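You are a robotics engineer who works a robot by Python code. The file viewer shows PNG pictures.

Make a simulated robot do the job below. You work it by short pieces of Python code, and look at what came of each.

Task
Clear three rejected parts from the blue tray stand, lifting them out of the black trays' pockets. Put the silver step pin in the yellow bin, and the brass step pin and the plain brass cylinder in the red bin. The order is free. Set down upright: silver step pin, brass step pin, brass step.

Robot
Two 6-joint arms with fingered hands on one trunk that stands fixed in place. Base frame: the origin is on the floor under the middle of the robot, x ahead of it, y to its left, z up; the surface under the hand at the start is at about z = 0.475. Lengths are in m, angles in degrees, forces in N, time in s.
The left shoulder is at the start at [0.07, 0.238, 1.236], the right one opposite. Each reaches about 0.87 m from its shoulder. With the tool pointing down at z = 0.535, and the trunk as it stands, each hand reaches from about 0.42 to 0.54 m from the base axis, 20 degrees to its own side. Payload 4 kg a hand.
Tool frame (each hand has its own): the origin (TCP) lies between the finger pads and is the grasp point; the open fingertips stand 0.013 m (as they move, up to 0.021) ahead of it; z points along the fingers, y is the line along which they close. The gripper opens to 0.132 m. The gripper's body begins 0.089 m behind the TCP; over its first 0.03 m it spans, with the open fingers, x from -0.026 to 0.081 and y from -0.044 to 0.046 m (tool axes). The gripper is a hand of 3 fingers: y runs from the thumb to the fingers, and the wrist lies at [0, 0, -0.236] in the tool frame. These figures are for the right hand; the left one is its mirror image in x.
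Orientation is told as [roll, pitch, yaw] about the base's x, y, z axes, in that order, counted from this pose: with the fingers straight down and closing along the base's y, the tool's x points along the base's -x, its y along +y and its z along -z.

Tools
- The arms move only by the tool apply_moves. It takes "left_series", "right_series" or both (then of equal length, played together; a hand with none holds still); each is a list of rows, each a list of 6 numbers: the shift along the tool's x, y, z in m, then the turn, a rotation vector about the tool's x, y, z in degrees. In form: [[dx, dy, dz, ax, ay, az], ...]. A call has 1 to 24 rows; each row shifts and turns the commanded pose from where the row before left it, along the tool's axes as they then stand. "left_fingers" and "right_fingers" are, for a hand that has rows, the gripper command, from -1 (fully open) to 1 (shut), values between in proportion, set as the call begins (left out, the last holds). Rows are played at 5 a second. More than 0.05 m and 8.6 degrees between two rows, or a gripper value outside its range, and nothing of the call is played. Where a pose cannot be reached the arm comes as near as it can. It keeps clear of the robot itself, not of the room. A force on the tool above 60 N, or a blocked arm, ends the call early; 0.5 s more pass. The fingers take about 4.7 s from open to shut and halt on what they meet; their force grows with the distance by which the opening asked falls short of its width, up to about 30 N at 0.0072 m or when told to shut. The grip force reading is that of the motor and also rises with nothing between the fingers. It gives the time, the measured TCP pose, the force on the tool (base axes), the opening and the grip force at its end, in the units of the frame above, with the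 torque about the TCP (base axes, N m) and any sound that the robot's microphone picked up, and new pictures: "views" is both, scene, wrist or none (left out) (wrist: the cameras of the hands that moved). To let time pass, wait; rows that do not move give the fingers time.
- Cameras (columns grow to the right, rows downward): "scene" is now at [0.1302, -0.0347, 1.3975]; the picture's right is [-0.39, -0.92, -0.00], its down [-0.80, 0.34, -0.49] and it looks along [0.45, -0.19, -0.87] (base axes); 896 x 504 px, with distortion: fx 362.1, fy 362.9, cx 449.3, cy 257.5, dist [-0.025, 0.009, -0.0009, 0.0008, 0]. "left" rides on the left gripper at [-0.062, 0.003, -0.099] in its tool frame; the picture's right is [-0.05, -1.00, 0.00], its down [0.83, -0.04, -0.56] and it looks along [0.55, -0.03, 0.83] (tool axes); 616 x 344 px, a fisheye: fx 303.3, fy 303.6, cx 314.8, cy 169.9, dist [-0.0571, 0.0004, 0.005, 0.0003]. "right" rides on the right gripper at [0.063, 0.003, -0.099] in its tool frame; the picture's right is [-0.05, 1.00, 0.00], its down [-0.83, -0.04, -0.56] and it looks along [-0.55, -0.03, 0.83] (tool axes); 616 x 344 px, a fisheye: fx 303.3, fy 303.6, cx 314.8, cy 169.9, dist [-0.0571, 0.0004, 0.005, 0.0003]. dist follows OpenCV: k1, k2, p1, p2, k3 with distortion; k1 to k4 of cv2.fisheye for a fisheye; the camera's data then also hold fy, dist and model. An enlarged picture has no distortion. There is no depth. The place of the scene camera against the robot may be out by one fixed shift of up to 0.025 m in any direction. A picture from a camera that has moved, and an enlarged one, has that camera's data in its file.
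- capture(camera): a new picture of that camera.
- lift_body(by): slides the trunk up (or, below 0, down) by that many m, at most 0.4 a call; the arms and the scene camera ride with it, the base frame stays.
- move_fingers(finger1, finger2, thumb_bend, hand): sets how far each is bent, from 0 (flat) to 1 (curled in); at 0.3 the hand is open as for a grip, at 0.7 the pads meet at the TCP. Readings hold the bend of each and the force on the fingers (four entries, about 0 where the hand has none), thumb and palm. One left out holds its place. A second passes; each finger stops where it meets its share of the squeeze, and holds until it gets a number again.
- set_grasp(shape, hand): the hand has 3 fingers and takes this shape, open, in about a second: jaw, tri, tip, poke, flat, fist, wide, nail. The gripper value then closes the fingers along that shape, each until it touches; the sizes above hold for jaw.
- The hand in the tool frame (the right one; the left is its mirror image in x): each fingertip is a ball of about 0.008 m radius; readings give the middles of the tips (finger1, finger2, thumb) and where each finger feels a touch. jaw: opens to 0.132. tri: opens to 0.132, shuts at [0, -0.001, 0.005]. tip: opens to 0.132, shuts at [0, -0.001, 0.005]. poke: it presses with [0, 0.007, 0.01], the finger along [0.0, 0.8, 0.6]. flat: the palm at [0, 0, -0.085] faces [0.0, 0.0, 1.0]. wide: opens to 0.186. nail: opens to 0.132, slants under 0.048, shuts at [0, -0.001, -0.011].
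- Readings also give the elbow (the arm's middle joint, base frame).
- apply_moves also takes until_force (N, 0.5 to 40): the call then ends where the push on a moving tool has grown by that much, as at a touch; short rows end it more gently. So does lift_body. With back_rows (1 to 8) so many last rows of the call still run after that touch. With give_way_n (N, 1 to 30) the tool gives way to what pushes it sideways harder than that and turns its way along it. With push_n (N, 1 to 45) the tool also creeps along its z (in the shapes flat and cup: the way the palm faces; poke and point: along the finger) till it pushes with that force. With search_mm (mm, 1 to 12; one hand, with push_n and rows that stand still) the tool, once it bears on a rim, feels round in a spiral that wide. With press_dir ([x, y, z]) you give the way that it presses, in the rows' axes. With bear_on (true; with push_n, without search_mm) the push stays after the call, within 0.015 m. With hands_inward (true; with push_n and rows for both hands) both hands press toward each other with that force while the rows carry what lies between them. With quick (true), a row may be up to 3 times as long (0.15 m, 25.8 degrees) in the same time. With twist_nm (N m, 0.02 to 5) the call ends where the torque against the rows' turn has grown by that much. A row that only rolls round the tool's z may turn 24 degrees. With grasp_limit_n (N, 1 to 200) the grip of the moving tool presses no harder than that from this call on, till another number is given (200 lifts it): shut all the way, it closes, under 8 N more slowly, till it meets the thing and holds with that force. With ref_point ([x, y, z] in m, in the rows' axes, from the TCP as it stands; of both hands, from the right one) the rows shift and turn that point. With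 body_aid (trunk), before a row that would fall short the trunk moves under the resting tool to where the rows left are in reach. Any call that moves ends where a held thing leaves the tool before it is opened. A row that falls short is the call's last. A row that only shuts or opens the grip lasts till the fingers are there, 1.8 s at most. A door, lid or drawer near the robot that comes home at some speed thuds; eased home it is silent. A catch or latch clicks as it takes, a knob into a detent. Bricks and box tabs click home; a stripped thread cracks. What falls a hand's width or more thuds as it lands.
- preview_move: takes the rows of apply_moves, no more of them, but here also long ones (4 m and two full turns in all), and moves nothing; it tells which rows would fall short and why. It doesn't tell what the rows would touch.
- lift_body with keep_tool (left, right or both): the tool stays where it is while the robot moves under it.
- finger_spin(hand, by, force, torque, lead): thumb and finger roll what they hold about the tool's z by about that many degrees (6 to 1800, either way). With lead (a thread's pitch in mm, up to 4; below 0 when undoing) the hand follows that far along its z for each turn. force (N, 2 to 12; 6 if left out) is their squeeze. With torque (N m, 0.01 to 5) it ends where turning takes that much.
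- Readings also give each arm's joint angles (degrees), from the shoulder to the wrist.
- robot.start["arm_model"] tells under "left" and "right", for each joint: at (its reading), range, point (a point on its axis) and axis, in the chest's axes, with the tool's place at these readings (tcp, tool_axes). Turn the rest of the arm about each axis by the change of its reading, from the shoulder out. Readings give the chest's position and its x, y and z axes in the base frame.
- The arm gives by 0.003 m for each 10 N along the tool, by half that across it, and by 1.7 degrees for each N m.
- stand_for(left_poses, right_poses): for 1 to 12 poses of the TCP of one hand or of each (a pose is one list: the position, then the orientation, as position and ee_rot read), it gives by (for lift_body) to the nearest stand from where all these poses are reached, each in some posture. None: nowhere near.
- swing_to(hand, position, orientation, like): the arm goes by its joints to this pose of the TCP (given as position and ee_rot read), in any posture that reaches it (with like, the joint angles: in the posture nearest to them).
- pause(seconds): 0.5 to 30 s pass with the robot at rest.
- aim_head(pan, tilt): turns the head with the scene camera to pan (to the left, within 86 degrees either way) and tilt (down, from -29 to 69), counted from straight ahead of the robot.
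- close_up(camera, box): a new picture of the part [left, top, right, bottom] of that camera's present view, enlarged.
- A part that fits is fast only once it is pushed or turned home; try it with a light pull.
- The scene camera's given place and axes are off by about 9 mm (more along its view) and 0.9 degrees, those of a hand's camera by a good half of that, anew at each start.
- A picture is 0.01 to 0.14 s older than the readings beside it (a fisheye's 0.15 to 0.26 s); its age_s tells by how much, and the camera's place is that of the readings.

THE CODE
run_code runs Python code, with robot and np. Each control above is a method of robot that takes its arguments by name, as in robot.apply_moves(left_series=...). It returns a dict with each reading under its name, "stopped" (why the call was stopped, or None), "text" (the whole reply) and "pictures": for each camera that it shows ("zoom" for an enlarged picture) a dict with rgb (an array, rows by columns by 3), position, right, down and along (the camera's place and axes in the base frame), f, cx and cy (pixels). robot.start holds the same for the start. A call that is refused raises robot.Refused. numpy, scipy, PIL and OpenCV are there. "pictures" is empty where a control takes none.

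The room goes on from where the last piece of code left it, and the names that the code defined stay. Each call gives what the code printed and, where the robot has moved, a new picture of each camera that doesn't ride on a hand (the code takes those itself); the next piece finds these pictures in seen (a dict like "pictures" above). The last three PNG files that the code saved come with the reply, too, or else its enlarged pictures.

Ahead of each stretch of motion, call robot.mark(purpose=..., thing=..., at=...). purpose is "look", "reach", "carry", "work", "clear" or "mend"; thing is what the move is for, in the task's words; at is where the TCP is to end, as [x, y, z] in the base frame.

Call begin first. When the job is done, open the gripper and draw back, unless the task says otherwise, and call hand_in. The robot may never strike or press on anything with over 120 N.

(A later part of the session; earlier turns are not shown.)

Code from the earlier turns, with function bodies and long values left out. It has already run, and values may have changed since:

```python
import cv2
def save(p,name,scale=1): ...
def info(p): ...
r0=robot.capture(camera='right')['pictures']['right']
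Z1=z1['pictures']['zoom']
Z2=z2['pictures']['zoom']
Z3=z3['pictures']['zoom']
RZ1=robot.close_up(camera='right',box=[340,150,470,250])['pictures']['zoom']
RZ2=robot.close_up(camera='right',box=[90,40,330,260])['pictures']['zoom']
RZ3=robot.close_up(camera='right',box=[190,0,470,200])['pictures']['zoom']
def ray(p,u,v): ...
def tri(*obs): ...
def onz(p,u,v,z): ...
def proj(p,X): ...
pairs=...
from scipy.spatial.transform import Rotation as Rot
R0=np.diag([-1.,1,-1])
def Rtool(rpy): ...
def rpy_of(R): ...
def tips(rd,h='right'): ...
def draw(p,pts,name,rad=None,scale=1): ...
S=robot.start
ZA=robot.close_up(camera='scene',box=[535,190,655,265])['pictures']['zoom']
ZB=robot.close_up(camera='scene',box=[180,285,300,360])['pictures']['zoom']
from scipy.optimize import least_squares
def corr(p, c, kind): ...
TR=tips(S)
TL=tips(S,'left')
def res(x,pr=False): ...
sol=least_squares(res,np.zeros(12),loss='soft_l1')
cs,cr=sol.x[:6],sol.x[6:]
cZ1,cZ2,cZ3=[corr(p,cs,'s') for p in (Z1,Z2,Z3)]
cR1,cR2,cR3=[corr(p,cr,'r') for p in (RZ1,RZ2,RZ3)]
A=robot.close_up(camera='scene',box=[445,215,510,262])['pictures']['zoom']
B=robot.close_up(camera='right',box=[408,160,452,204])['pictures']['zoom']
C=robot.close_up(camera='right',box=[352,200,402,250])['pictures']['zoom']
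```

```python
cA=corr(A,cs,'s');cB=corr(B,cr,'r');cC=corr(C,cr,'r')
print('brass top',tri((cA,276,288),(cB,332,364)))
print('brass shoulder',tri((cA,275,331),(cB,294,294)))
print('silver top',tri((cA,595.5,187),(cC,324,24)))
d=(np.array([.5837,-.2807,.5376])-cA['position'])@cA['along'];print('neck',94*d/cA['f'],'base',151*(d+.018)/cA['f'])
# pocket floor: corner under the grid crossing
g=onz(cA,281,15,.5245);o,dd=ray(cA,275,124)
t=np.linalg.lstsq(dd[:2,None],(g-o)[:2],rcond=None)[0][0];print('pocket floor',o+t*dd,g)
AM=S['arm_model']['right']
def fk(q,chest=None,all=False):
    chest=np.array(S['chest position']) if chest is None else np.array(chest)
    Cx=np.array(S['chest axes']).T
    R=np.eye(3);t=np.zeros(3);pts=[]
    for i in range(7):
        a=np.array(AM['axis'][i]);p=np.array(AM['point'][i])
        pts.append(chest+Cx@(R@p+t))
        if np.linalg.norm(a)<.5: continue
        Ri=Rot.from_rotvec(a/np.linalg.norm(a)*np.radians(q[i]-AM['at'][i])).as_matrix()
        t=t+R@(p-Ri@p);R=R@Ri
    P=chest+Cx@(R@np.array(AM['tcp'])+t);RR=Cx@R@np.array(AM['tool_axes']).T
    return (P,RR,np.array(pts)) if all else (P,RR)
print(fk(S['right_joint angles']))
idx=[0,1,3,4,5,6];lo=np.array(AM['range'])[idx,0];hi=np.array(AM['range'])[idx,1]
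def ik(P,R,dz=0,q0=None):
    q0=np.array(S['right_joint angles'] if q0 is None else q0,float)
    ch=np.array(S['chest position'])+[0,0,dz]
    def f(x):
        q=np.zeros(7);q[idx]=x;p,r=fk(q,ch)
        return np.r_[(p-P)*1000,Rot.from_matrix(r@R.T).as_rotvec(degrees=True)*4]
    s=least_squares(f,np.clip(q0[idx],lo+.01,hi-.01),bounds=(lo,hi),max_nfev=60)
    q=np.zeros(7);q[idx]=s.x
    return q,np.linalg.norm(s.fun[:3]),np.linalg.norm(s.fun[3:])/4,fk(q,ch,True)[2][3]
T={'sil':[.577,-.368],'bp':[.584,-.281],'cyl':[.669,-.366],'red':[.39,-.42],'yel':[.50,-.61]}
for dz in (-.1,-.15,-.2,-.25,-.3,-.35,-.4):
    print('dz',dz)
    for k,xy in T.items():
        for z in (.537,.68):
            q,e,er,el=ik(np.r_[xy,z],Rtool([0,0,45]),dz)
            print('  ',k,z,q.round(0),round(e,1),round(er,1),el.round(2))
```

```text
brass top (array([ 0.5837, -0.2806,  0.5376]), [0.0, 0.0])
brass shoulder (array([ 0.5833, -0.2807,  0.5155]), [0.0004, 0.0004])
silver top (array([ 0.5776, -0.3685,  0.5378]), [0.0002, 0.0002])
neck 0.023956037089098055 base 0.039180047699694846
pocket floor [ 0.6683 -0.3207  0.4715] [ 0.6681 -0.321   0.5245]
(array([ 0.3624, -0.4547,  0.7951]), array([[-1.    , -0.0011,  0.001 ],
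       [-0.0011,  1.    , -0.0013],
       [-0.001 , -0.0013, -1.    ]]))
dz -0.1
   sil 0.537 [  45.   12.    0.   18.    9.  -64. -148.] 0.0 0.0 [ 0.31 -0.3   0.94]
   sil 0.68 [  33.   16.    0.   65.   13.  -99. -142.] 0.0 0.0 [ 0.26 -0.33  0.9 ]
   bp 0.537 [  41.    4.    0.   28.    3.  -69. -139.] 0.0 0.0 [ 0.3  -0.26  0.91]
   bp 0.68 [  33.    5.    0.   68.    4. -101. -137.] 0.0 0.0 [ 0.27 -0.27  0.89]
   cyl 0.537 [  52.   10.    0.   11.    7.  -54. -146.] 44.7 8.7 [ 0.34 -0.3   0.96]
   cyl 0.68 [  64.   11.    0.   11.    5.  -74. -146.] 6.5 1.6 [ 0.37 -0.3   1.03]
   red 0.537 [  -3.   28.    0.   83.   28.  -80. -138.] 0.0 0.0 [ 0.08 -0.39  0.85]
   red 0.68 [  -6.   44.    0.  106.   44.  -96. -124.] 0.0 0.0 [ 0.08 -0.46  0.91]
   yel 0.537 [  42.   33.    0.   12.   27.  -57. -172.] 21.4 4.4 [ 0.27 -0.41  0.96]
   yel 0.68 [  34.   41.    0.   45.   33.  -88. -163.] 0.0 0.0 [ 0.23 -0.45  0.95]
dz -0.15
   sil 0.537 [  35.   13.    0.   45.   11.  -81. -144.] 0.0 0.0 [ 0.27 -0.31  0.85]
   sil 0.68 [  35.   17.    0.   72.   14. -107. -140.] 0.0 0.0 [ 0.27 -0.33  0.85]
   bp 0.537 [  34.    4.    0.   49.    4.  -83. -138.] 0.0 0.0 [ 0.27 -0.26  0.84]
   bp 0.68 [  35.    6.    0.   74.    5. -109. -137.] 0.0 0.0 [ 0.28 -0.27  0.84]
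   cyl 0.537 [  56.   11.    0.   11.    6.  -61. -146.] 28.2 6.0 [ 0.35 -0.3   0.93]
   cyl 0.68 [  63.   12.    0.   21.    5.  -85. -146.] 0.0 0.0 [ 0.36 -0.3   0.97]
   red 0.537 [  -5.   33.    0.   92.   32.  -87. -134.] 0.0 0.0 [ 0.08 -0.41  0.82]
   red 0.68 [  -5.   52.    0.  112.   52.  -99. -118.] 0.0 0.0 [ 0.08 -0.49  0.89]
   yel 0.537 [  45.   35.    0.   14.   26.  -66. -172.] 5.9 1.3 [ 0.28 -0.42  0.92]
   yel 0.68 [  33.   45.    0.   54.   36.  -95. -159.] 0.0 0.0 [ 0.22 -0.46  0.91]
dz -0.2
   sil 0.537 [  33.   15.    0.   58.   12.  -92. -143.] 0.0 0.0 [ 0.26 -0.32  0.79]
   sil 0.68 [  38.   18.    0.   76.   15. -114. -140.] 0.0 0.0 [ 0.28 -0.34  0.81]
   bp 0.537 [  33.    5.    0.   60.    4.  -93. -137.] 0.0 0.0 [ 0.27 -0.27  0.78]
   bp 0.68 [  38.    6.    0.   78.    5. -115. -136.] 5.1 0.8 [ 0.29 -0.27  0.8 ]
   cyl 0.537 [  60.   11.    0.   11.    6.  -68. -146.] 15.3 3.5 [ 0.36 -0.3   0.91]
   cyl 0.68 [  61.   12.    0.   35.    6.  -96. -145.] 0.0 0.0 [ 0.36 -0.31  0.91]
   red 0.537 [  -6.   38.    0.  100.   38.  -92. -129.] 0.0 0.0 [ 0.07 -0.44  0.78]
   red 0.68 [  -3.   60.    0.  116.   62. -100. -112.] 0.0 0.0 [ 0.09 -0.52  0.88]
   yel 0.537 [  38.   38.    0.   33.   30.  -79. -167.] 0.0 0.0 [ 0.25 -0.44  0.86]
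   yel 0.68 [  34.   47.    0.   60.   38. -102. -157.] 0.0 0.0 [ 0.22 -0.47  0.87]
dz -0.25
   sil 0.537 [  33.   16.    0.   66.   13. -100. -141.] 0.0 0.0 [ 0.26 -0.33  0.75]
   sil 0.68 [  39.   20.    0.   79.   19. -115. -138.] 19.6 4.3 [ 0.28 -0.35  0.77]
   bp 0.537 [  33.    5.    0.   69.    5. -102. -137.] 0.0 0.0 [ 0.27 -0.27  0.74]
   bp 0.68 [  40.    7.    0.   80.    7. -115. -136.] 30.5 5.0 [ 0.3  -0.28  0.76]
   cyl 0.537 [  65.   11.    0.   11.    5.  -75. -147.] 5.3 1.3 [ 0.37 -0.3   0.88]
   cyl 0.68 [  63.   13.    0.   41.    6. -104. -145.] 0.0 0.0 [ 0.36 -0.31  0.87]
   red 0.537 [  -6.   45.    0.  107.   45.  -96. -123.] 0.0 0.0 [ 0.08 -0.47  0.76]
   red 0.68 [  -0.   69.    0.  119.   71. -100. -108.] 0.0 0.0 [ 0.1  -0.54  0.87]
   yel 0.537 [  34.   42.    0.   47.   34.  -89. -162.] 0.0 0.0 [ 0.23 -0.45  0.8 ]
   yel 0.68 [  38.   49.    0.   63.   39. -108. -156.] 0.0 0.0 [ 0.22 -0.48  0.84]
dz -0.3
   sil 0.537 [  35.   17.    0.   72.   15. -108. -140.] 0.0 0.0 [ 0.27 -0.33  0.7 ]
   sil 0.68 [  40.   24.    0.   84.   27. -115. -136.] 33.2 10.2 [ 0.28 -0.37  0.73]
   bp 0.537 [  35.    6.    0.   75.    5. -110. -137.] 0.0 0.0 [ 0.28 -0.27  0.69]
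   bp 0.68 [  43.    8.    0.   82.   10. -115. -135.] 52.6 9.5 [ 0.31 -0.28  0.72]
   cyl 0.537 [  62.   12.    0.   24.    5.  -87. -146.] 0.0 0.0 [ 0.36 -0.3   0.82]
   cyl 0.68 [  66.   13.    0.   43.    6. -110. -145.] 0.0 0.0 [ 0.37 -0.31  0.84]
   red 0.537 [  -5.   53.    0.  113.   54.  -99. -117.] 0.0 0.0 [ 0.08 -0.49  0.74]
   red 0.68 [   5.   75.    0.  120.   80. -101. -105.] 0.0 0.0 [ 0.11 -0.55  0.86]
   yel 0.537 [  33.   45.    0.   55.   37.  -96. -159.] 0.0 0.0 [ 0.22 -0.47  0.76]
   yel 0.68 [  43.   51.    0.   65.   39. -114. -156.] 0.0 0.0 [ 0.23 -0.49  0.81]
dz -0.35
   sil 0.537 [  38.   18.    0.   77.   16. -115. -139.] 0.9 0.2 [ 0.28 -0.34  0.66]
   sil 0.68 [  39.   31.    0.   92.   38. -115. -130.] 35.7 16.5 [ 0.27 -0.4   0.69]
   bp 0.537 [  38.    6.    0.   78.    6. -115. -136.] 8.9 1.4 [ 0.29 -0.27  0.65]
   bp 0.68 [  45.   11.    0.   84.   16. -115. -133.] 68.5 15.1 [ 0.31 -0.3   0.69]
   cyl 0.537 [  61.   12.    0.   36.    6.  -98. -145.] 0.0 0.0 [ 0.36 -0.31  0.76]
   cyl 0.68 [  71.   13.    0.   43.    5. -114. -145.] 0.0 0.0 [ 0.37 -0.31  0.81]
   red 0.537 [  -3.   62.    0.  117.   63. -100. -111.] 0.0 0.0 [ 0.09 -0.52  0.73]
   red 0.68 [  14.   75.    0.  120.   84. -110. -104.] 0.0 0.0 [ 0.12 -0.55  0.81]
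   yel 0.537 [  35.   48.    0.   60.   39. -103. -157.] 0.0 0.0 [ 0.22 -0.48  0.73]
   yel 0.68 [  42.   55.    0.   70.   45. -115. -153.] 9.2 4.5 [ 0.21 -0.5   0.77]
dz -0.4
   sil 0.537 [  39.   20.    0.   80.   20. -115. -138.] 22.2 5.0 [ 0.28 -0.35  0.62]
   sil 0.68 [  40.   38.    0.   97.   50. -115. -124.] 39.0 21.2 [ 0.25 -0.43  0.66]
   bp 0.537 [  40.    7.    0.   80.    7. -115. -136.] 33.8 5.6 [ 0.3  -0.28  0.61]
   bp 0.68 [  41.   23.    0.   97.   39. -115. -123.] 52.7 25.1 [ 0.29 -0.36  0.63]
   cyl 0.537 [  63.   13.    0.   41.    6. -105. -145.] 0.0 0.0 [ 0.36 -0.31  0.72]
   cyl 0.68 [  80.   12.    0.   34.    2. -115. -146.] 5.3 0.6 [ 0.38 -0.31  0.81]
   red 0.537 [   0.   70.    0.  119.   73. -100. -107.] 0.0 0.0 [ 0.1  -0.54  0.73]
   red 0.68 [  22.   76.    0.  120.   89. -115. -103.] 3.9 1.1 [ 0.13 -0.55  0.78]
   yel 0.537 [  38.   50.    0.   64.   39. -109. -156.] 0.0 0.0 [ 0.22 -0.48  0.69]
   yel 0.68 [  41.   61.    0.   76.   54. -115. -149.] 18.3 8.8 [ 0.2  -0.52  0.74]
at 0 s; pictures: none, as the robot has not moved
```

```python
from scipy.spatial.transform import Slerp
from scipy.interpolate import CubicSpline
cmd={'P':np.array(S['right_position']),'R':Rtool(S['right_ee_rot'])}
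last=S
def gv(gap): return float(1-2*gap/0.132)
def mkrows(poses):
    P,R=cmd['P'].copy(),cmd['R'].copy();rows=[]
    for p,r in poses:
        rows.append([float(v) for v in np.r_[R.T@(p-P),Rot.from_matrix(R.T@r).as_rotvec(degrees=True)]]);P,R=np.array(p),r
    return rows
def ease(n): 
    t=np.arange(1,n+1)/n;return t*t*(3-2*t)
def line(P1,yaw,n):
    R1=Rtool([0,0,yaw]) if np.isscalar(yaw) else Rtool(yaw)
    sl=Slerp([0,1],Rot.from_matrix([cmd['R'],R1]))
    return [(cmd['P']+(np.array(P1)-cmd['P'])*s,sl(min(s,1)).as_matrix()) for s in ease(n)]
def show(r):
    global last;last=r
    for k in ('t','stopped','right_position','right_ee_rot','right_wrist_force','right_moment','right_finger_gap','right_gripper_force','right_finger forces','right_fingertips','right_joint angles','chest position'): print(k,r.get(k))
    for k in r:
        if k not in S: print('*',k,r[k])
def go(poses,**kw):
    r=robot.apply_moves(right_series=mkrows(poses),**kw)
    if r['stopped']: cmd['P'],cmd['R']=np.array(r['right_position']),Rtool(r['right_ee_rot'])
    else: cmd['P'],cmd['R']=np.array(poses[-1][0]),poses[-1][1]
    show(r);return r
TP0a=robot.close_up(camera='right',box=[110,120,210,220])['pictures']['zoom']
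TP0b=robot.close_up(camera='right',box=[430,100,530,200])['pictures']['zoom']
ps=line([.5775,-.3684,.80],45,14)
print(robot.preview_move(right_series=mkrows(ps))['text'])
robot.mark(purpose='reach',thing='silver step pin',at=[.5775,-.3684,.54])
r=go(ps,right_fingers=gv(.04));print(r['text'])
S1=r
r1=robot.capture(camera='right')['pictures']['right'];save(r1,'r1.png',2)
```

```text
every row is in reach
right fingertips at the last pose, as now bent (base frame): [[0.515, -0.324, 0.796], [0.532, -0.307, 0.796], [0.628, -0.421, 0.797]]
t 3.9
stopped None
right_position [0.5755, -0.3677, 0.8]
right_ee_rot [-0.1, -0.1, 44.8]
right_wrist_force [0.3, 0.3, -0.6]
right_moment [0.03, -0.03, 0.01]
right_finger_gap 0.0393
right_gripper_force 0.0
right_finger forces [0.0, 0.0, 0.1, 0.0, 0.0, 0.0]
right_fingertips [[0.0123, 0.0288, 0.0051], [-0.0121, 0.0288, 0.0047], [0.0, -0.0297, 0.0044]]
right_joint angles [32.7, 16.6, 0.0, 70.1, 14.4, -103.2, -140.4]
chest position [0.0033, -0.0006, 1.2356]
* right joints allow a turn about the tool's z of [310.0, -30.0]
t: 3.9
left_position: [0.433, 0.2376, 0.7912]
left_ee_rot: [0.1, 0.0, 0.1]
left_wrist_force: [1.3, 0.2, 0.5]
left_moment: [-0.01, 0.0, 0.03]
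left_finger_gap: 0.1318
left_gripper_force: 0.1
left_shape: jaw
left_bend: [0.3, 0.3, 0.3]
left_finger forces: [0.0, 0.0, 0.0, 0.0, 0.0, 0.0]
left_fingertips: [[-0.0121, 0.0744, 0.0053], [0.0113, 0.0746, 0.005], [-0.0005, -0.0747, 0.0044]]
left_joint angles: [5.8, 0.0, 0.0, 109.6, -0.1, -115.3, 90.0]
left_elbow: [0.1309, 0.2386, 0.9207]
right_position: [0.5755, -0.3677, 0.8]
right_ee_rot: [-0.1, -0.1, 44.8]
right_wrist_force: [0.3, 0.3, -0.6]
right_moment: [0.03, -0.03, 0.01]
right_finger_gap: 0.0393
right_gripper_force: 0.0
right_shape: jaw
right_bend: [0.58, 0.58, 0.58]
right_finger forces: [0.0, 0.0, 0.1, 0.0, 0.0, 0.0]
right_fingertips: [[0.0123, 0.0288, 0.0051], [-0.0121, 0.0288, 0.0047], [0.0, -0.0297, 0.0044]]
right_joint angles: [32.7, 16.6, 0.0, 70.1, 14.4, -103.2, -140.4]
right_elbow: [0.2574, -0.3289, 0.9928]
right joints allow a turn about the tool's z of: [310.0, -30.0]
trunk travel left (down, up): [-0.681, 0.259]
chest position: [0.0033, -0.0006, 1.2356]
chest axes: [[1.0, 0.0, -0.0025], [0.0, 1.0, 0.0004], [0.0025, -0.0004, 1.0]]
head pan, tilt: [-23.2, 60.5]
at 4 s; pictures: scene, r1.png
```

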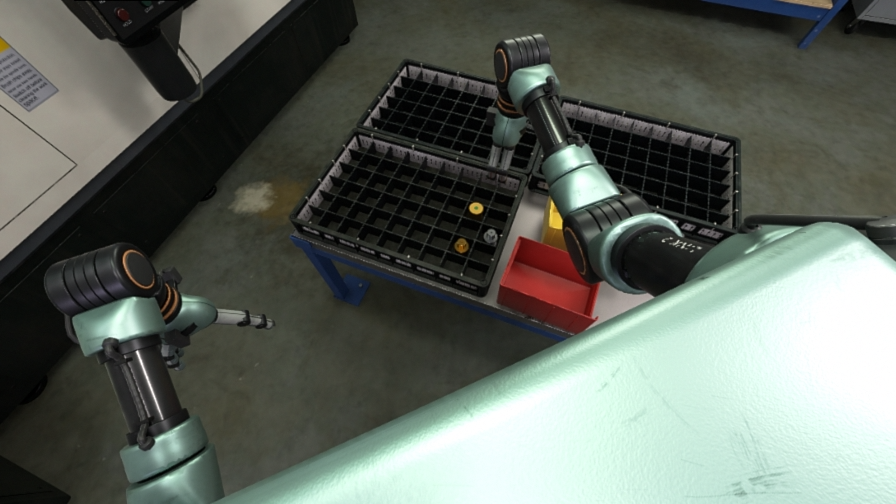

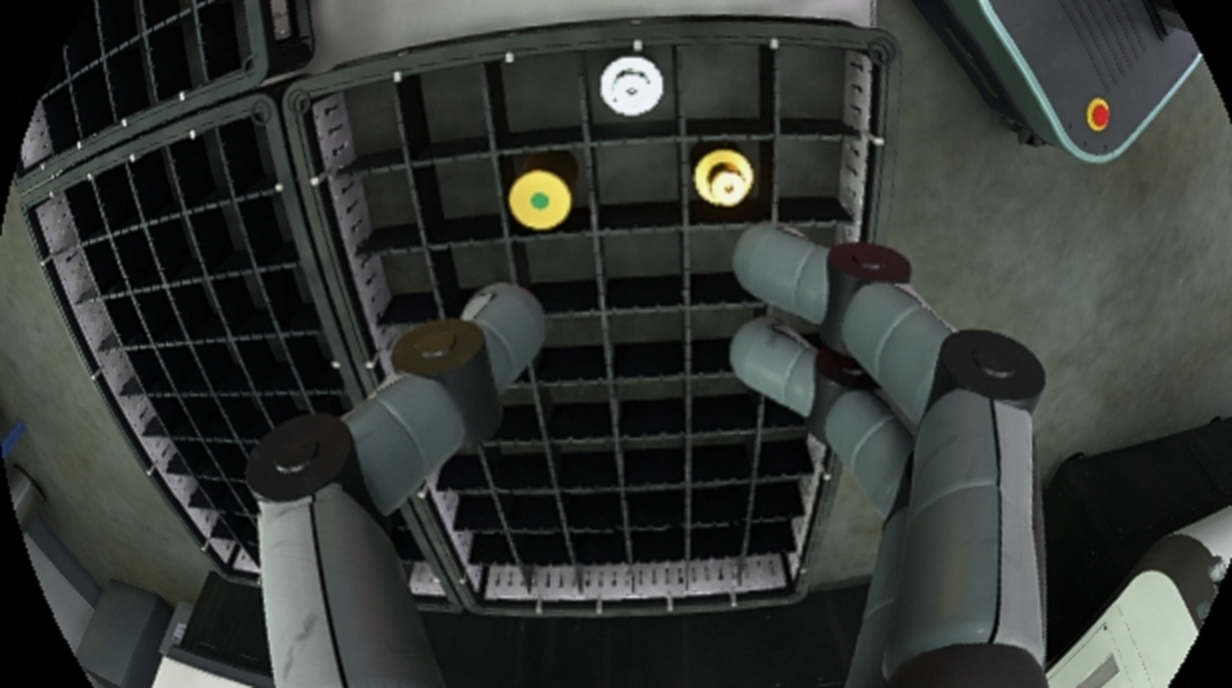

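```python
R1a=robot.close_up(camera='right',box=[240,5,400,130])['pictures']['zoom']
TP1=robot.close_up(camera='right',box=[190,90,460,230])['pictures']['zoom']
S1a=robot.close_up(camera='scene',box=[440,100,580,200])['pictures']['zoom']
print(info(R1a));print(info(TP1));print(info(S1a))
def tool_cam(p,rd):
    R=Rtool(rd['right_ee_rot']);q=dict(p)
    q['position']=R.T@(np.array(p['position'])-rd['right_position'])
    for k in ('right','down','along'): q[k]=R.T@np.array(p[k])
    return q
tc=tool_cam(corr(r1,cr,'r'),S1);print(tc['position'],tool_cam(r1,S1)['position'],tool_cam(r0,S)['position'])
for nm,uv,x in [('th_dist',(437,345),.01),('th_mid',(298,452),.011),('f_dist',(868,262),.022),('f_mid',(992,364),.023),('th_tip',(505,322),0),('f1tip',(775,263),.012),('f2tip',(766,352),-.012)]:
    o,d=ray(tc,uv[0]/2,uv[1]/2);print(nm,o+d*(x-o[0])/d[0])
```

```text
{'position': array([ 0.5276, -0.409 ,  0.9001]), 'right': array([-0.6638,  0.7478, -0.0006]), 'down': array([0.6208, 0.5515, 0.5572]), 'along': array([ 0.417 ,  0.3695, -0.8304]), 'f': 993.2, 'cx': 286.4, 'cy': 691.8, 'age_s': 0.252, 'rgb': (616, 616, 3)}
{'position': array([ 0.5276, -0.409 ,  0.9001]), 'right': array([-0.6638,  0.7478, -0.0006]), 'down': array([0.6208, 0.5515, 0.5572]), 'along': array([ 0.417 ,  0.3695, -0.8304]), 'f': 616.0, 'cx': 280.3, 'cy': 331.6, 'age_s': 0.252, 'rgb': (616, 616, 3)}
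{'position': array([ 0.1314, -0.034 ,  1.3974]), 'right': array([-0.3943, -0.919 ,  0.0006]), 'down': array([-0.8008,  0.3433, -0.4908]), 'along': array([ 0.4508, -0.194 , -0.8713]), 'f': 1820.5, 'cx': 141.3, 'cy': 794.0, 'age_s': 0.045, 'rgb': (506, 896, 3)}
[ 0.065   0.0024 -0.1029] [ 0.0629  0.0043 -0.1002] [ 0.0638  0.0042 -0.0993]
th_dist [ 0.01   -0.0347 -0.0185]
th_mid [ 0.011  -0.0505 -0.047 ]
f_dist [ 0.022   0.0388 -0.0192]
f_mid [ 0.023   0.0461 -0.0499]
th_tip [ 0.     -0.0279  0.0043]
f1tip [0.012  0.0277 0.001 ]
f2tip [-0.012   0.028   0.0051]
at 4 s; pictures: 030_zoom.png, 031_zoom.png, 032_zoom.png
```

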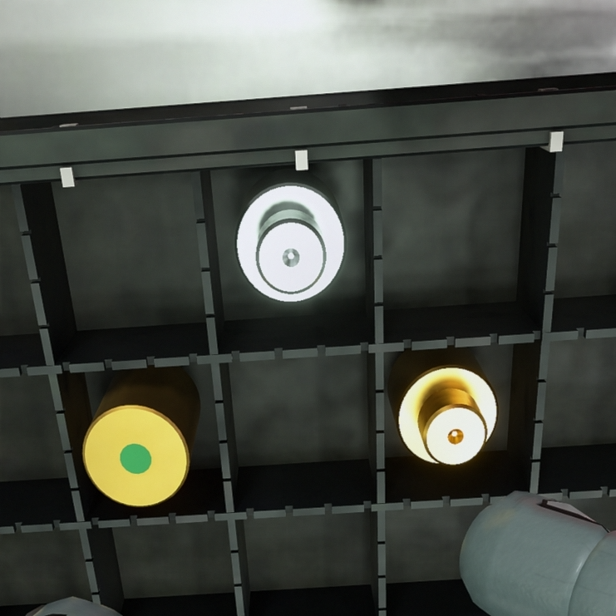

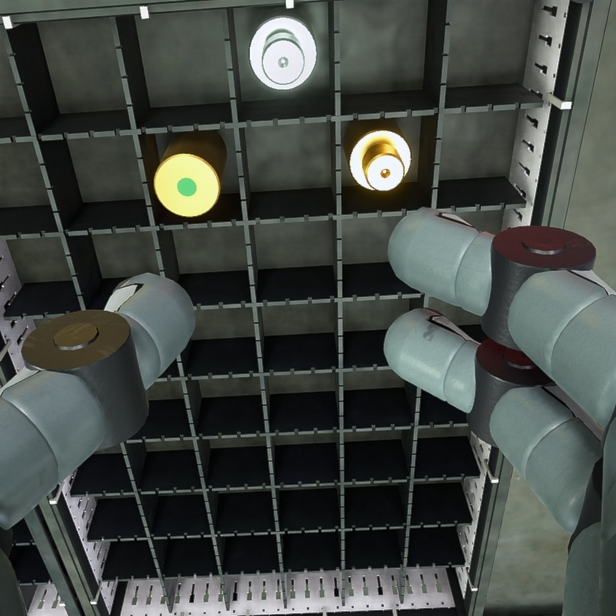

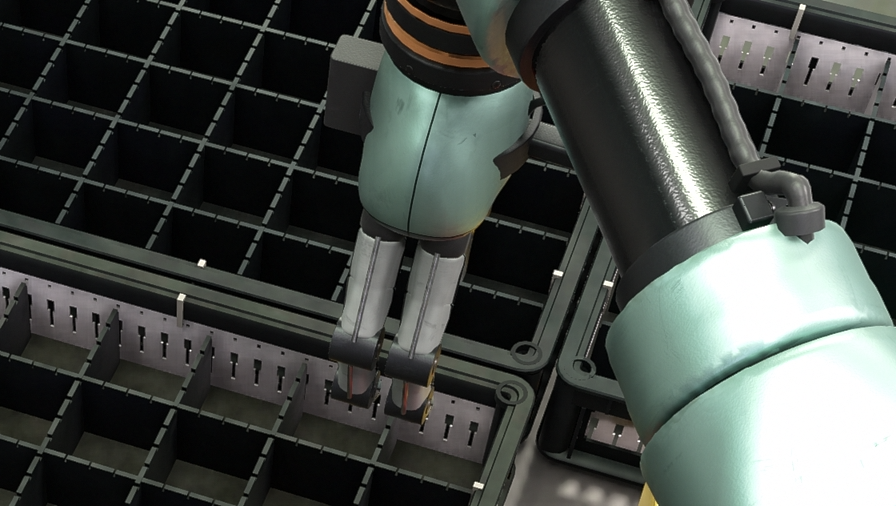

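```python
c1=corr(R1a,cr,'r')
print(tri((c1,291,257),(cR1,169,249)),tri((c1,456,436.5),(cR1,405,250)),tri((c1,136,458.5),(cR1,160.5,428.5)))
robot.mark(purpose='reach',thing='silver step pin',at=[.5775,-.3684,.61])
r=robot.lift_body(by=-.19);show(r);S2=r
cmd['P']=cmd['P']+[0,0,-.19]
r2=robot.capture(camera='right')['pictures']['right'];save(r2,'r2.png',2)
R2a=robot.close_up(camera='right',box=[200,10,440,230])['pictures']['zoom'];save(R2a,'r2a.png',2)
sc=robot.capture(camera='scene')['pictures']['scene']
u,v=proj(corr(sc,cs,'s'),[.5775,-.3684,.56])[0]
S2a=robot.close_up(camera='scene',box=[u-75,v-50,u+55,v+40])['pictures']['zoom'];save(S2a,'s2a.png')
print(info(R2a),info(S2a))
```

```text
(array([ 0.5749, -0.3684,  0.5412]), [0.0004, 0.0004]) (array([ 0.5815, -0.281 ,  0.5403]), [0.0009, 0.0009]) (array([ 0.6667, -0.366 ,  0.5416]), [0.0005, 0.0005])
t 6.8
stopped None
right_position [0.576, -0.368, 0.6119]
right_ee_rot [-0.1, -0.1, 44.8]
right_wrist_force [-0.2, -1.0, -0.2]
right_moment [0.0, 0.0, -0.02]
right_finger_gap 0.0393
right_gripper_force 0.0
right_finger forces [0.1, 0.1, 0.1, 0.1, 0.0, 0.0]
right_fingertips [[0.0123, 0.0288, 0.0051], [-0.0121, 0.0288, 0.0047], [0.0, -0.0297, 0.0044]]
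right_joint angles [32.9, 16.6, 0.0, 70.0, 14.4, -103.3, -140.5]
chest position [0.0021, 0.0007, 1.0448]
{'position': array([ 0.5281, -0.4091,  0.7104]), 'right': array([-0.6641,  0.7477, -0.0007]), 'down': array([0.6206, 0.5517, 0.5572]), 'along': array([ 0.417 ,  0.3696, -0.8304]), 'f': 639.2, 'cx': 292.3, 'cy': 445.2, 'age_s': 0.244, 'rgb': (616, 616, 3)} {'position': array([ 0.1306, -0.0338,  1.2079]), 'right': array([-0.3944, -0.919 ,  0.0006]), 'down': array([-0.8007,  0.3433, -0.491 ]), 'along': array([ 0.451 , -0.1941, -0.8711]), 'f': 2028.6, 'cx': 218.5, 'cy': 704.4, 'age_s': 0.038, 'rgb': (506, 896, 3)}
at 7 s; pictures: scene, r2.png, r2a.png, s2a.png
```

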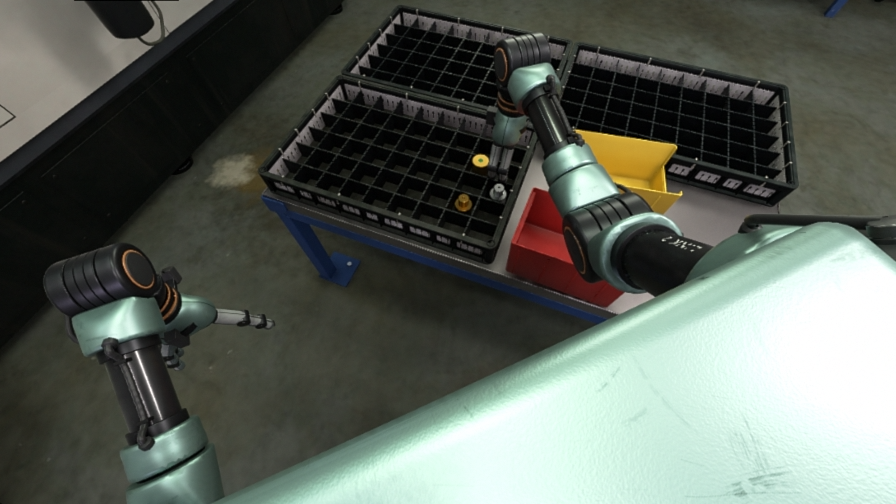

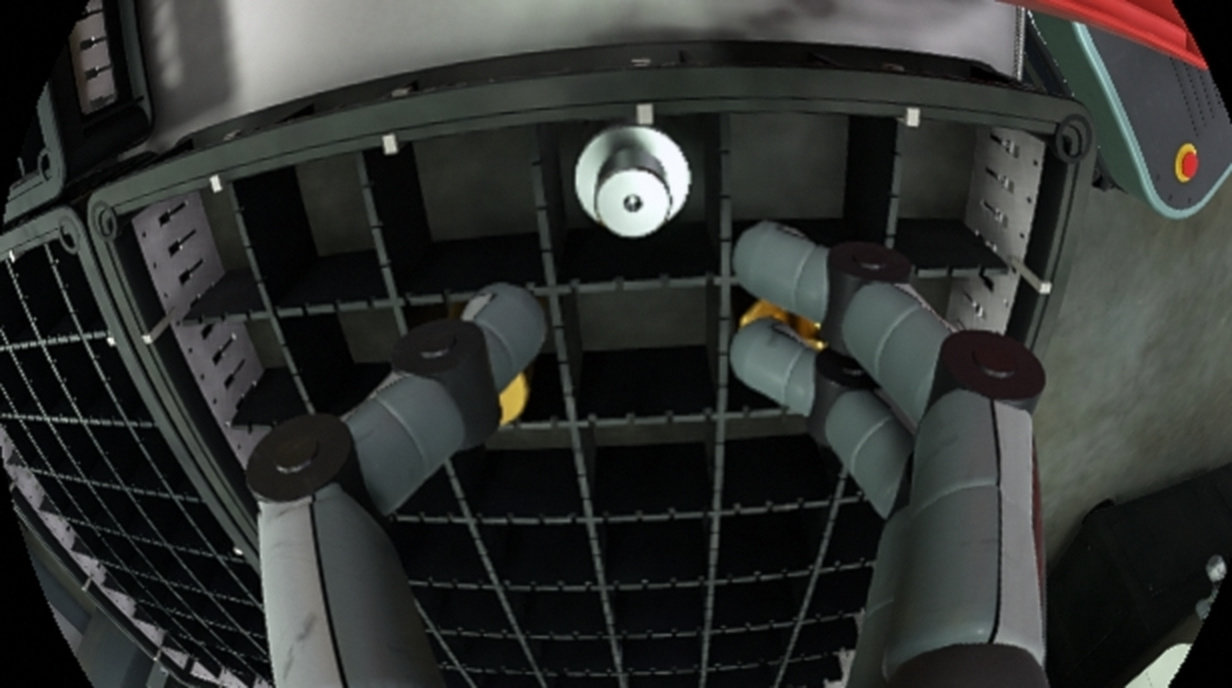

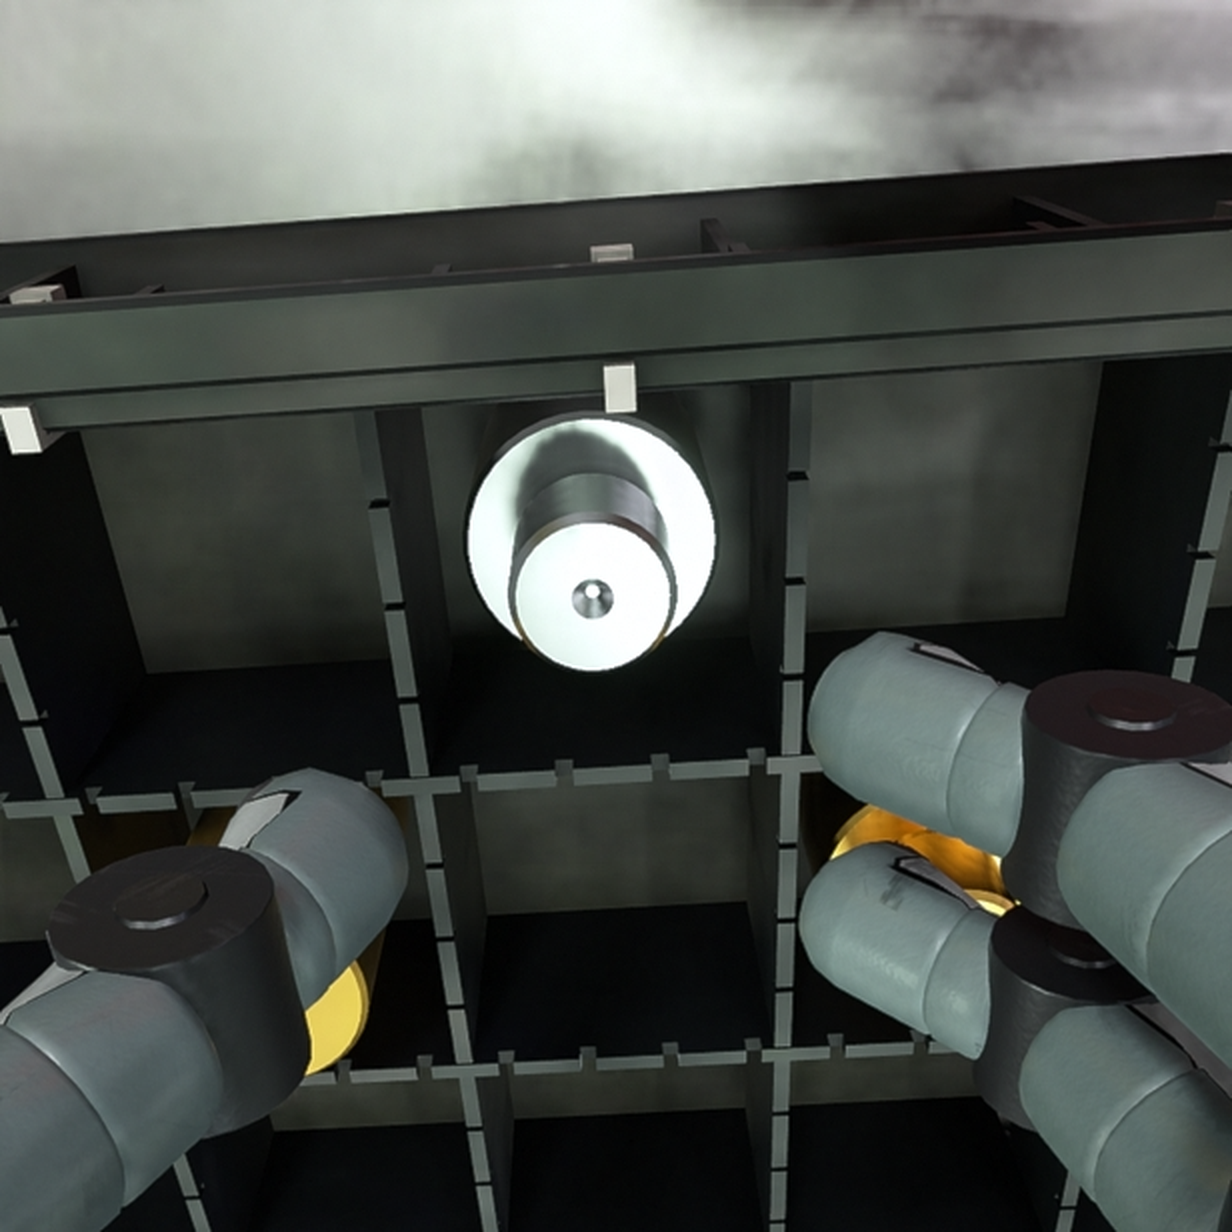

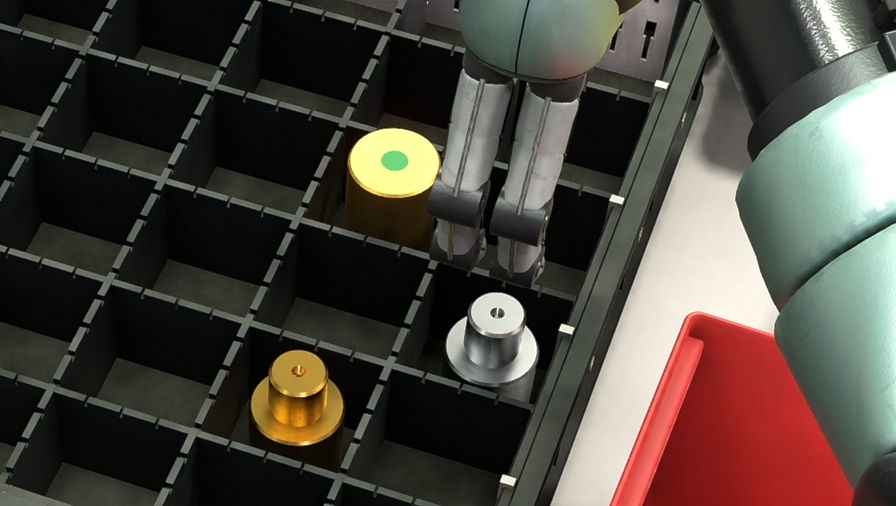

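```python
views={'Z1':(Z1,'s',0),'RZ1':(RZ1,'r',1),'R1a':(R1a,'r',2),'R2a':(R2a,'r',3),'S2a':(S2a,'s',4)}
O={}
for k,(a,b) in pairs.items():
    if a[0] is Z1: O[k]={'Z1':a[1:],'RZ1':b[1:]}
O['tab3']={'Z1':(595,175)}
def add(v,d,s=1):
    for k,uv in d.items(): O.setdefault(k,{})[v]=(uv[0]/s,uv[1]/s)
add('R1a',dict(silver=(291,257),brasspin=(456,436.5),cyl=(136,458.5),tab1=(556,141),tab2=(301.5,160),tab3=(67.5,177),g_a=(379.5,348),g_b=(215,359),g_c=(547,337),g_d=(381,506),g_e=(231,515)))
add('R2a',dict(silver=(592,598),tab2=(620,388),tab3=(22,428),g_a=(790,765),g_b=(421,785),g_d=(782,1055),g_e=(466,1071)),2)
add('S2a',dict(silver=(497,313),brasspin=(298,371),cyl=(394.5,160.5),tab2=(567,329),tab3=(617,200),tab1=(507,481),g_d=(248,320),g_e=(299,218)))
TIP=[(ZA,'s',0,TR,[[224,405],[181,341],[630,200]],6),(ZB,'s',0,TL[[0,2]],[[40,455],[652,263]],6),
     (r0,'r',1,TR,np.array([[968,262],[948,345],[318,337]])/2,4),(TP1,'r',2,tips(S1),[[430,250],[422,346],[155,313]],6),
     (R2a,'r',3,tips(S2),np.array([[895,720],[878,920],[325,850]])/2,6)]
def BA():
    keys=list(O);nv=max(v[2] for v in views.values())+1
    X0=np.array([tri(*[(corr(views[v][0],cs if views[v][1]=='s' else cr,0),)+tuple(uv) for v,uv in O[k].items()])[0] for k in keys])
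    def cam(x,p,kind,i):
        return corr(p,(x[:6] if kind=='s' else x[6:12])+x[12+6*i:18+6*i],0)
    def f(x):
        r=list(x[:3]/.015)+list(x[3:6]/.6)+list(x[6:9]/.003)+list(x[9:12]/.35)
        r+=list((x[12:12+6*nv].reshape(-1,6)/[.0005,.0005,.0005,.05,.05,.05]).ravel())
        X=x[12+6*nv:].reshape(-1,3);C={v:cam(x,*views[v]) for v in views}
        for k,Xk in zip(keys,X):
            for v,uv in O[k].items(): r+=list((proj(C[v],Xk)[0]-uv)/1.)
        for p,kind,i,P,uv,s in TIP: r+=list(((proj(cam(x,p,kind,i),P)-uv)/s).ravel())
        return np.array(r)
    s=least_squares(f,np.r_[cs,cr,np.zeros(6*nv),X0.ravel()],loss='soft_l1',x_scale='jac')
    sd=np.sqrt(np.diag(np.linalg.inv(s.jac.T@s.jac)))
    print('rms',np.sqrt(np.mean(s.fun**2)),'max',np.abs(s.fun).max());print(s.x[:12],sd[:12]);print(s.x[12:12+6*nv].reshape(-1,6))
    X=dict(zip(keys,s.x[12+6*nv:].reshape(-1,3)))
    for k,e in zip(keys,sd[12+6*nv:].reshape(-1,3)): print(k,X[k],e)
    return s.x[:6],s.x[6:12],X,{v:cam(s.x,*views[v]) for v in views}
cs,cr,PX,CV=BA()
Rt=Rtool([0,0,45])
for nm,uv,z in [('tab inner',(620,412),PX['tab2'][2]),('wall inner',(560,395),PX['tab2'][2]-.002),('div -y',(400,560),PX['g_a'][2]),('div +y',(787,560),PX['g_a'][2]),('div -x',(600,768),PX['g_a'][2])]:
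    print(nm,Rt.T@(onz(CV['R2a'],uv[0]/2,uv[1]/2,z)-PX['silver']))
print('pocket floor',tri((CV['R2a'],147/2,673/2),(CV['R1a'],76,331)))
```

```text
rms 0.5601697134068994 max 2.011499432487805
[ 0.0134  0.0077  0.0065 -0.4833  0.0831  0.6165 -0.0023 -0.001  -0.0059
 -0.3156 -0.1359  0.2371] [0.0036 0.0027 0.0016 0.2086 0.2486 0.1311 0.0009 0.0007 0.0016 0.1573
 0.1532 0.1701]
[[-0.0001 -0.     -0.      0.0063 -0.0086  0.0142]
 [ 0.0001  0.     -0.0003 -0.0063  0.0155  0.0177]
 [-0.0004 -0.0002  0.0004 -0.0035 -0.0312 -0.0065]
 [ 0.0002  0.0001 -0.0001  0.005   0.0092 -0.0063]
 [ 0.0001  0.0001  0.     -0.009   0.0092 -0.0109]]
silver [ 0.5759 -0.3684  0.5437] [0.0008 0.0008 0.0016]
brasspin [ 0.5821 -0.2809  0.5432] [0.0008 0.0008 0.0015]
cyl [ 0.6668 -0.3658  0.5462] [0.001  0.001  0.0018]
tab1 [ 0.4951 -0.3297  0.5513] [0.0007 0.0007 0.0014]
tab2 [ 0.5512 -0.3859  0.5522] [0.0008 0.0008 0.0015]
g_a [ 0.5799 -0.3213  0.5298] [0.0008 0.0009 0.0017]
g_b [ 0.6221 -0.365   0.5317] [0.001  0.0009 0.0018]
g_c [ 0.5365 -0.2785  0.5296] [0.0008 0.0008 0.0017]
g_d [ 0.624  -0.2774  0.5302] [0.0008 0.0009 0.0016]
g_e [ 0.6662 -0.3205  0.5313] [0.001  0.001  0.0018]
tab3 [ 0.6035 -0.4382  0.5524] [0.001 0.001 0.002]
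tab inner [ 0.027   0.0049 -0.0084]
wall inner [ 0.029  -0.0023 -0.0064]
div -y [ 0.0024 -0.0285  0.0139]
div +y [-0.0012  0.029   0.0139]
div -x [-0.0346 -0.0008  0.0139]
pocket floor (array([ 0.665 , -0.4082,  0.4793]), [0.0002, 0.0002])
at 7 s; pictures: none, as the robot has not moved
```

```python
def down(zs,xy=None):
    xy=cmd['P'][:2] if xy is None else np.array(xy)
    return [(np.r_[xy,z],cmd['R']) for z in zs]
def look(X=None,box=[190,70,450,250],tag=''):
    global HZ,SZ
    HZ=robot.close_up(camera='right',box=box)['pictures']['zoom'];save(HZ,'hz.png',1.5)
    sc=robot.capture(camera='scene')['pictures']['scene']
    u,v=proj(corr(sc,cs,'s'),last['right_position'] if X is None else X)[0]
    SZ=robot.close_up(camera='scene',box=[max(0,u-70),max(0,v-48),min(896,u+70),min(504,v+42)])['pictures']['zoom'];save(SZ,'sz.png')
robot.mark(purpose='reach',thing='silver step pin',at=[.576,-.368,.541])
zs=[.606,.596,.586,.576,.566,.558,.553,.5495,.547,.545,.5435,.542,.5408,.5396,.5384,.5372]
r=go(down(zs),right_fingers=gv(.031),until_force=3)
look()
```

```text
t 11.6
stopped stopped in row 16 (right hand): the force on the tool changed by as much as was asked; the commanded pose now lies on the row's line, as far along as the tool got
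right_position [0.5761, -0.3685, 0.5404]
right_ee_rot [-0.1, -0.1, 44.8]
right_wrist_force [-0.1, 0.7, 1.4]
right_moment [-0.03, 0.02, 0.04]
right_finger_gap 0.0309
right_gripper_force 0.1
right_finger forces [0.2, 0.4, 0.1, 0.0, 0.9, 0.0]
right_fingertips [[0.0125, 0.0228, 0.0052], [-0.0121, 0.0229, 0.0054], [0.0001, -0.0237, 0.0034]]
right_joint angles [32.2, 14.7, 0.0, 58.3, 12.5, -91.1, -142.4]
chest position [0.0022, 0.0008, 1.0448]
* right_touch [[0.0113, 0.0283, 0.0115], [-0.0111, 0.0286, 0.0103], [-0.0003, -0.0299, 0.0109]]
* right joints allow a turn about the tool's z of [310.0, -30.0]
* stopped in row 16 (right hand) the force on the tool changed by as much as was asked; the commanded pose now lies on the row's line, as far along as the tool got
at 12 s; pictures: scene, hz.png, sz.png
```

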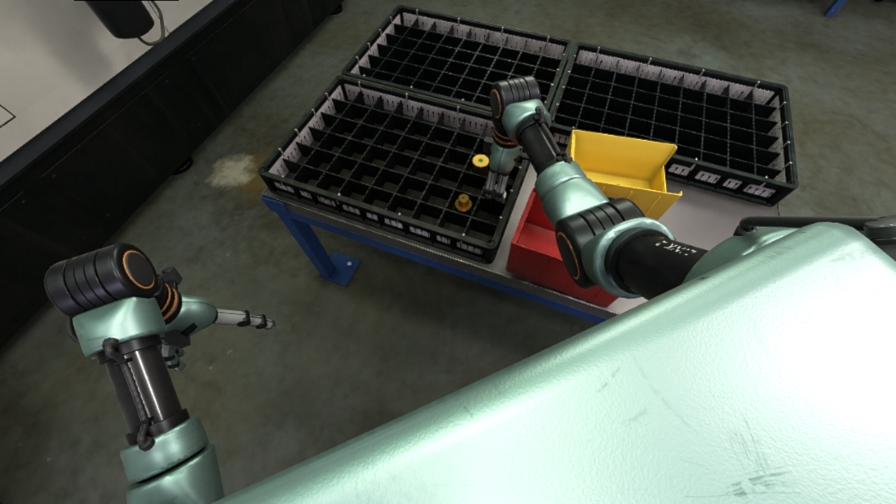

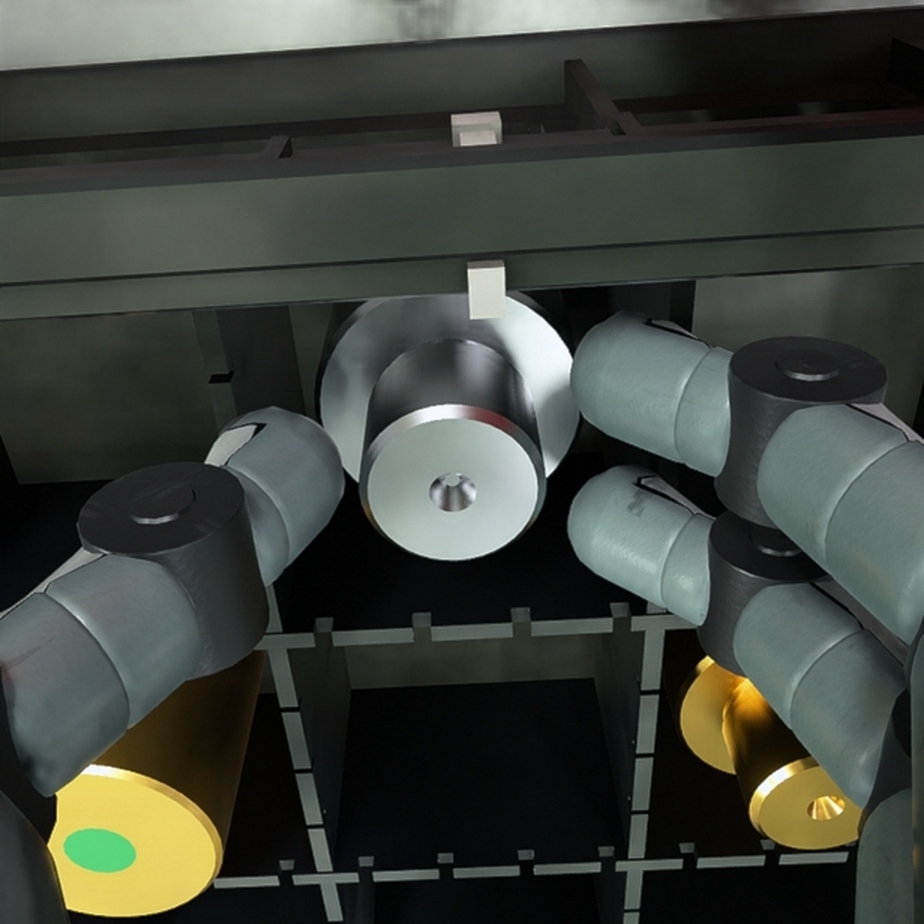

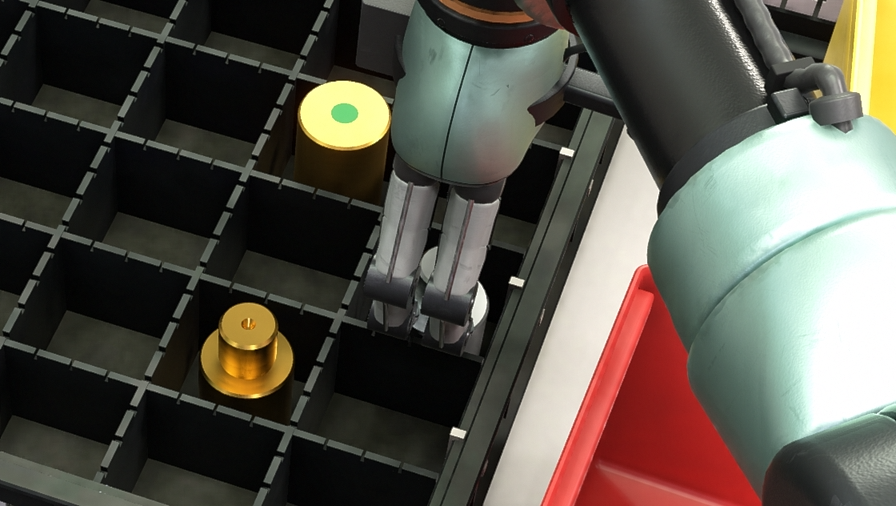

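```python
robot.mark(purpose='reach',thing='silver step pin',at=[.576,-.3685,.540])
r=go(down([cmd['P'][2]]),right_fingers=1,grasp_limit_n=25)
look()
```

```text
t 13.1
stopped None
right_position [0.575, -0.3681, 0.5397]
right_ee_rot [-0.1, 0.0, 44.8]
right_wrist_force [0.2, -1.2, 0.8]
right_moment [-0.02, -0.02, 0.0]
right_finger_gap 0.0167
right_gripper_force 24.9
right_finger forces [10.9, 11.1, 0.0, 0.1, 22.0, 0.0]
right_fingertips [[0.0119, 0.0129, 0.0056], [-0.0119, 0.0128, 0.0049], [0.0002, -0.0175, 0.0031]]
right_joint angles [32.3, 14.8, 0.0, 58.2, 12.5, -91.0, -142.5]
chest position [0.0025, 0.0005, 1.0447]
* left_mean force [-0.31, -0.19, -0.14]
* right_mean force [0.32, -0.03, 0.25]
* right_touch [[0.0082, 0.0086, 0.0045], [-0.0074, 0.0088, 0.0052], [0.0003, -0.0116, 0.0029]]
* right joints allow a turn about the tool's z of [310.0, -30.0]
at 13 s; pictures: scene, hz.png, sz.png
```

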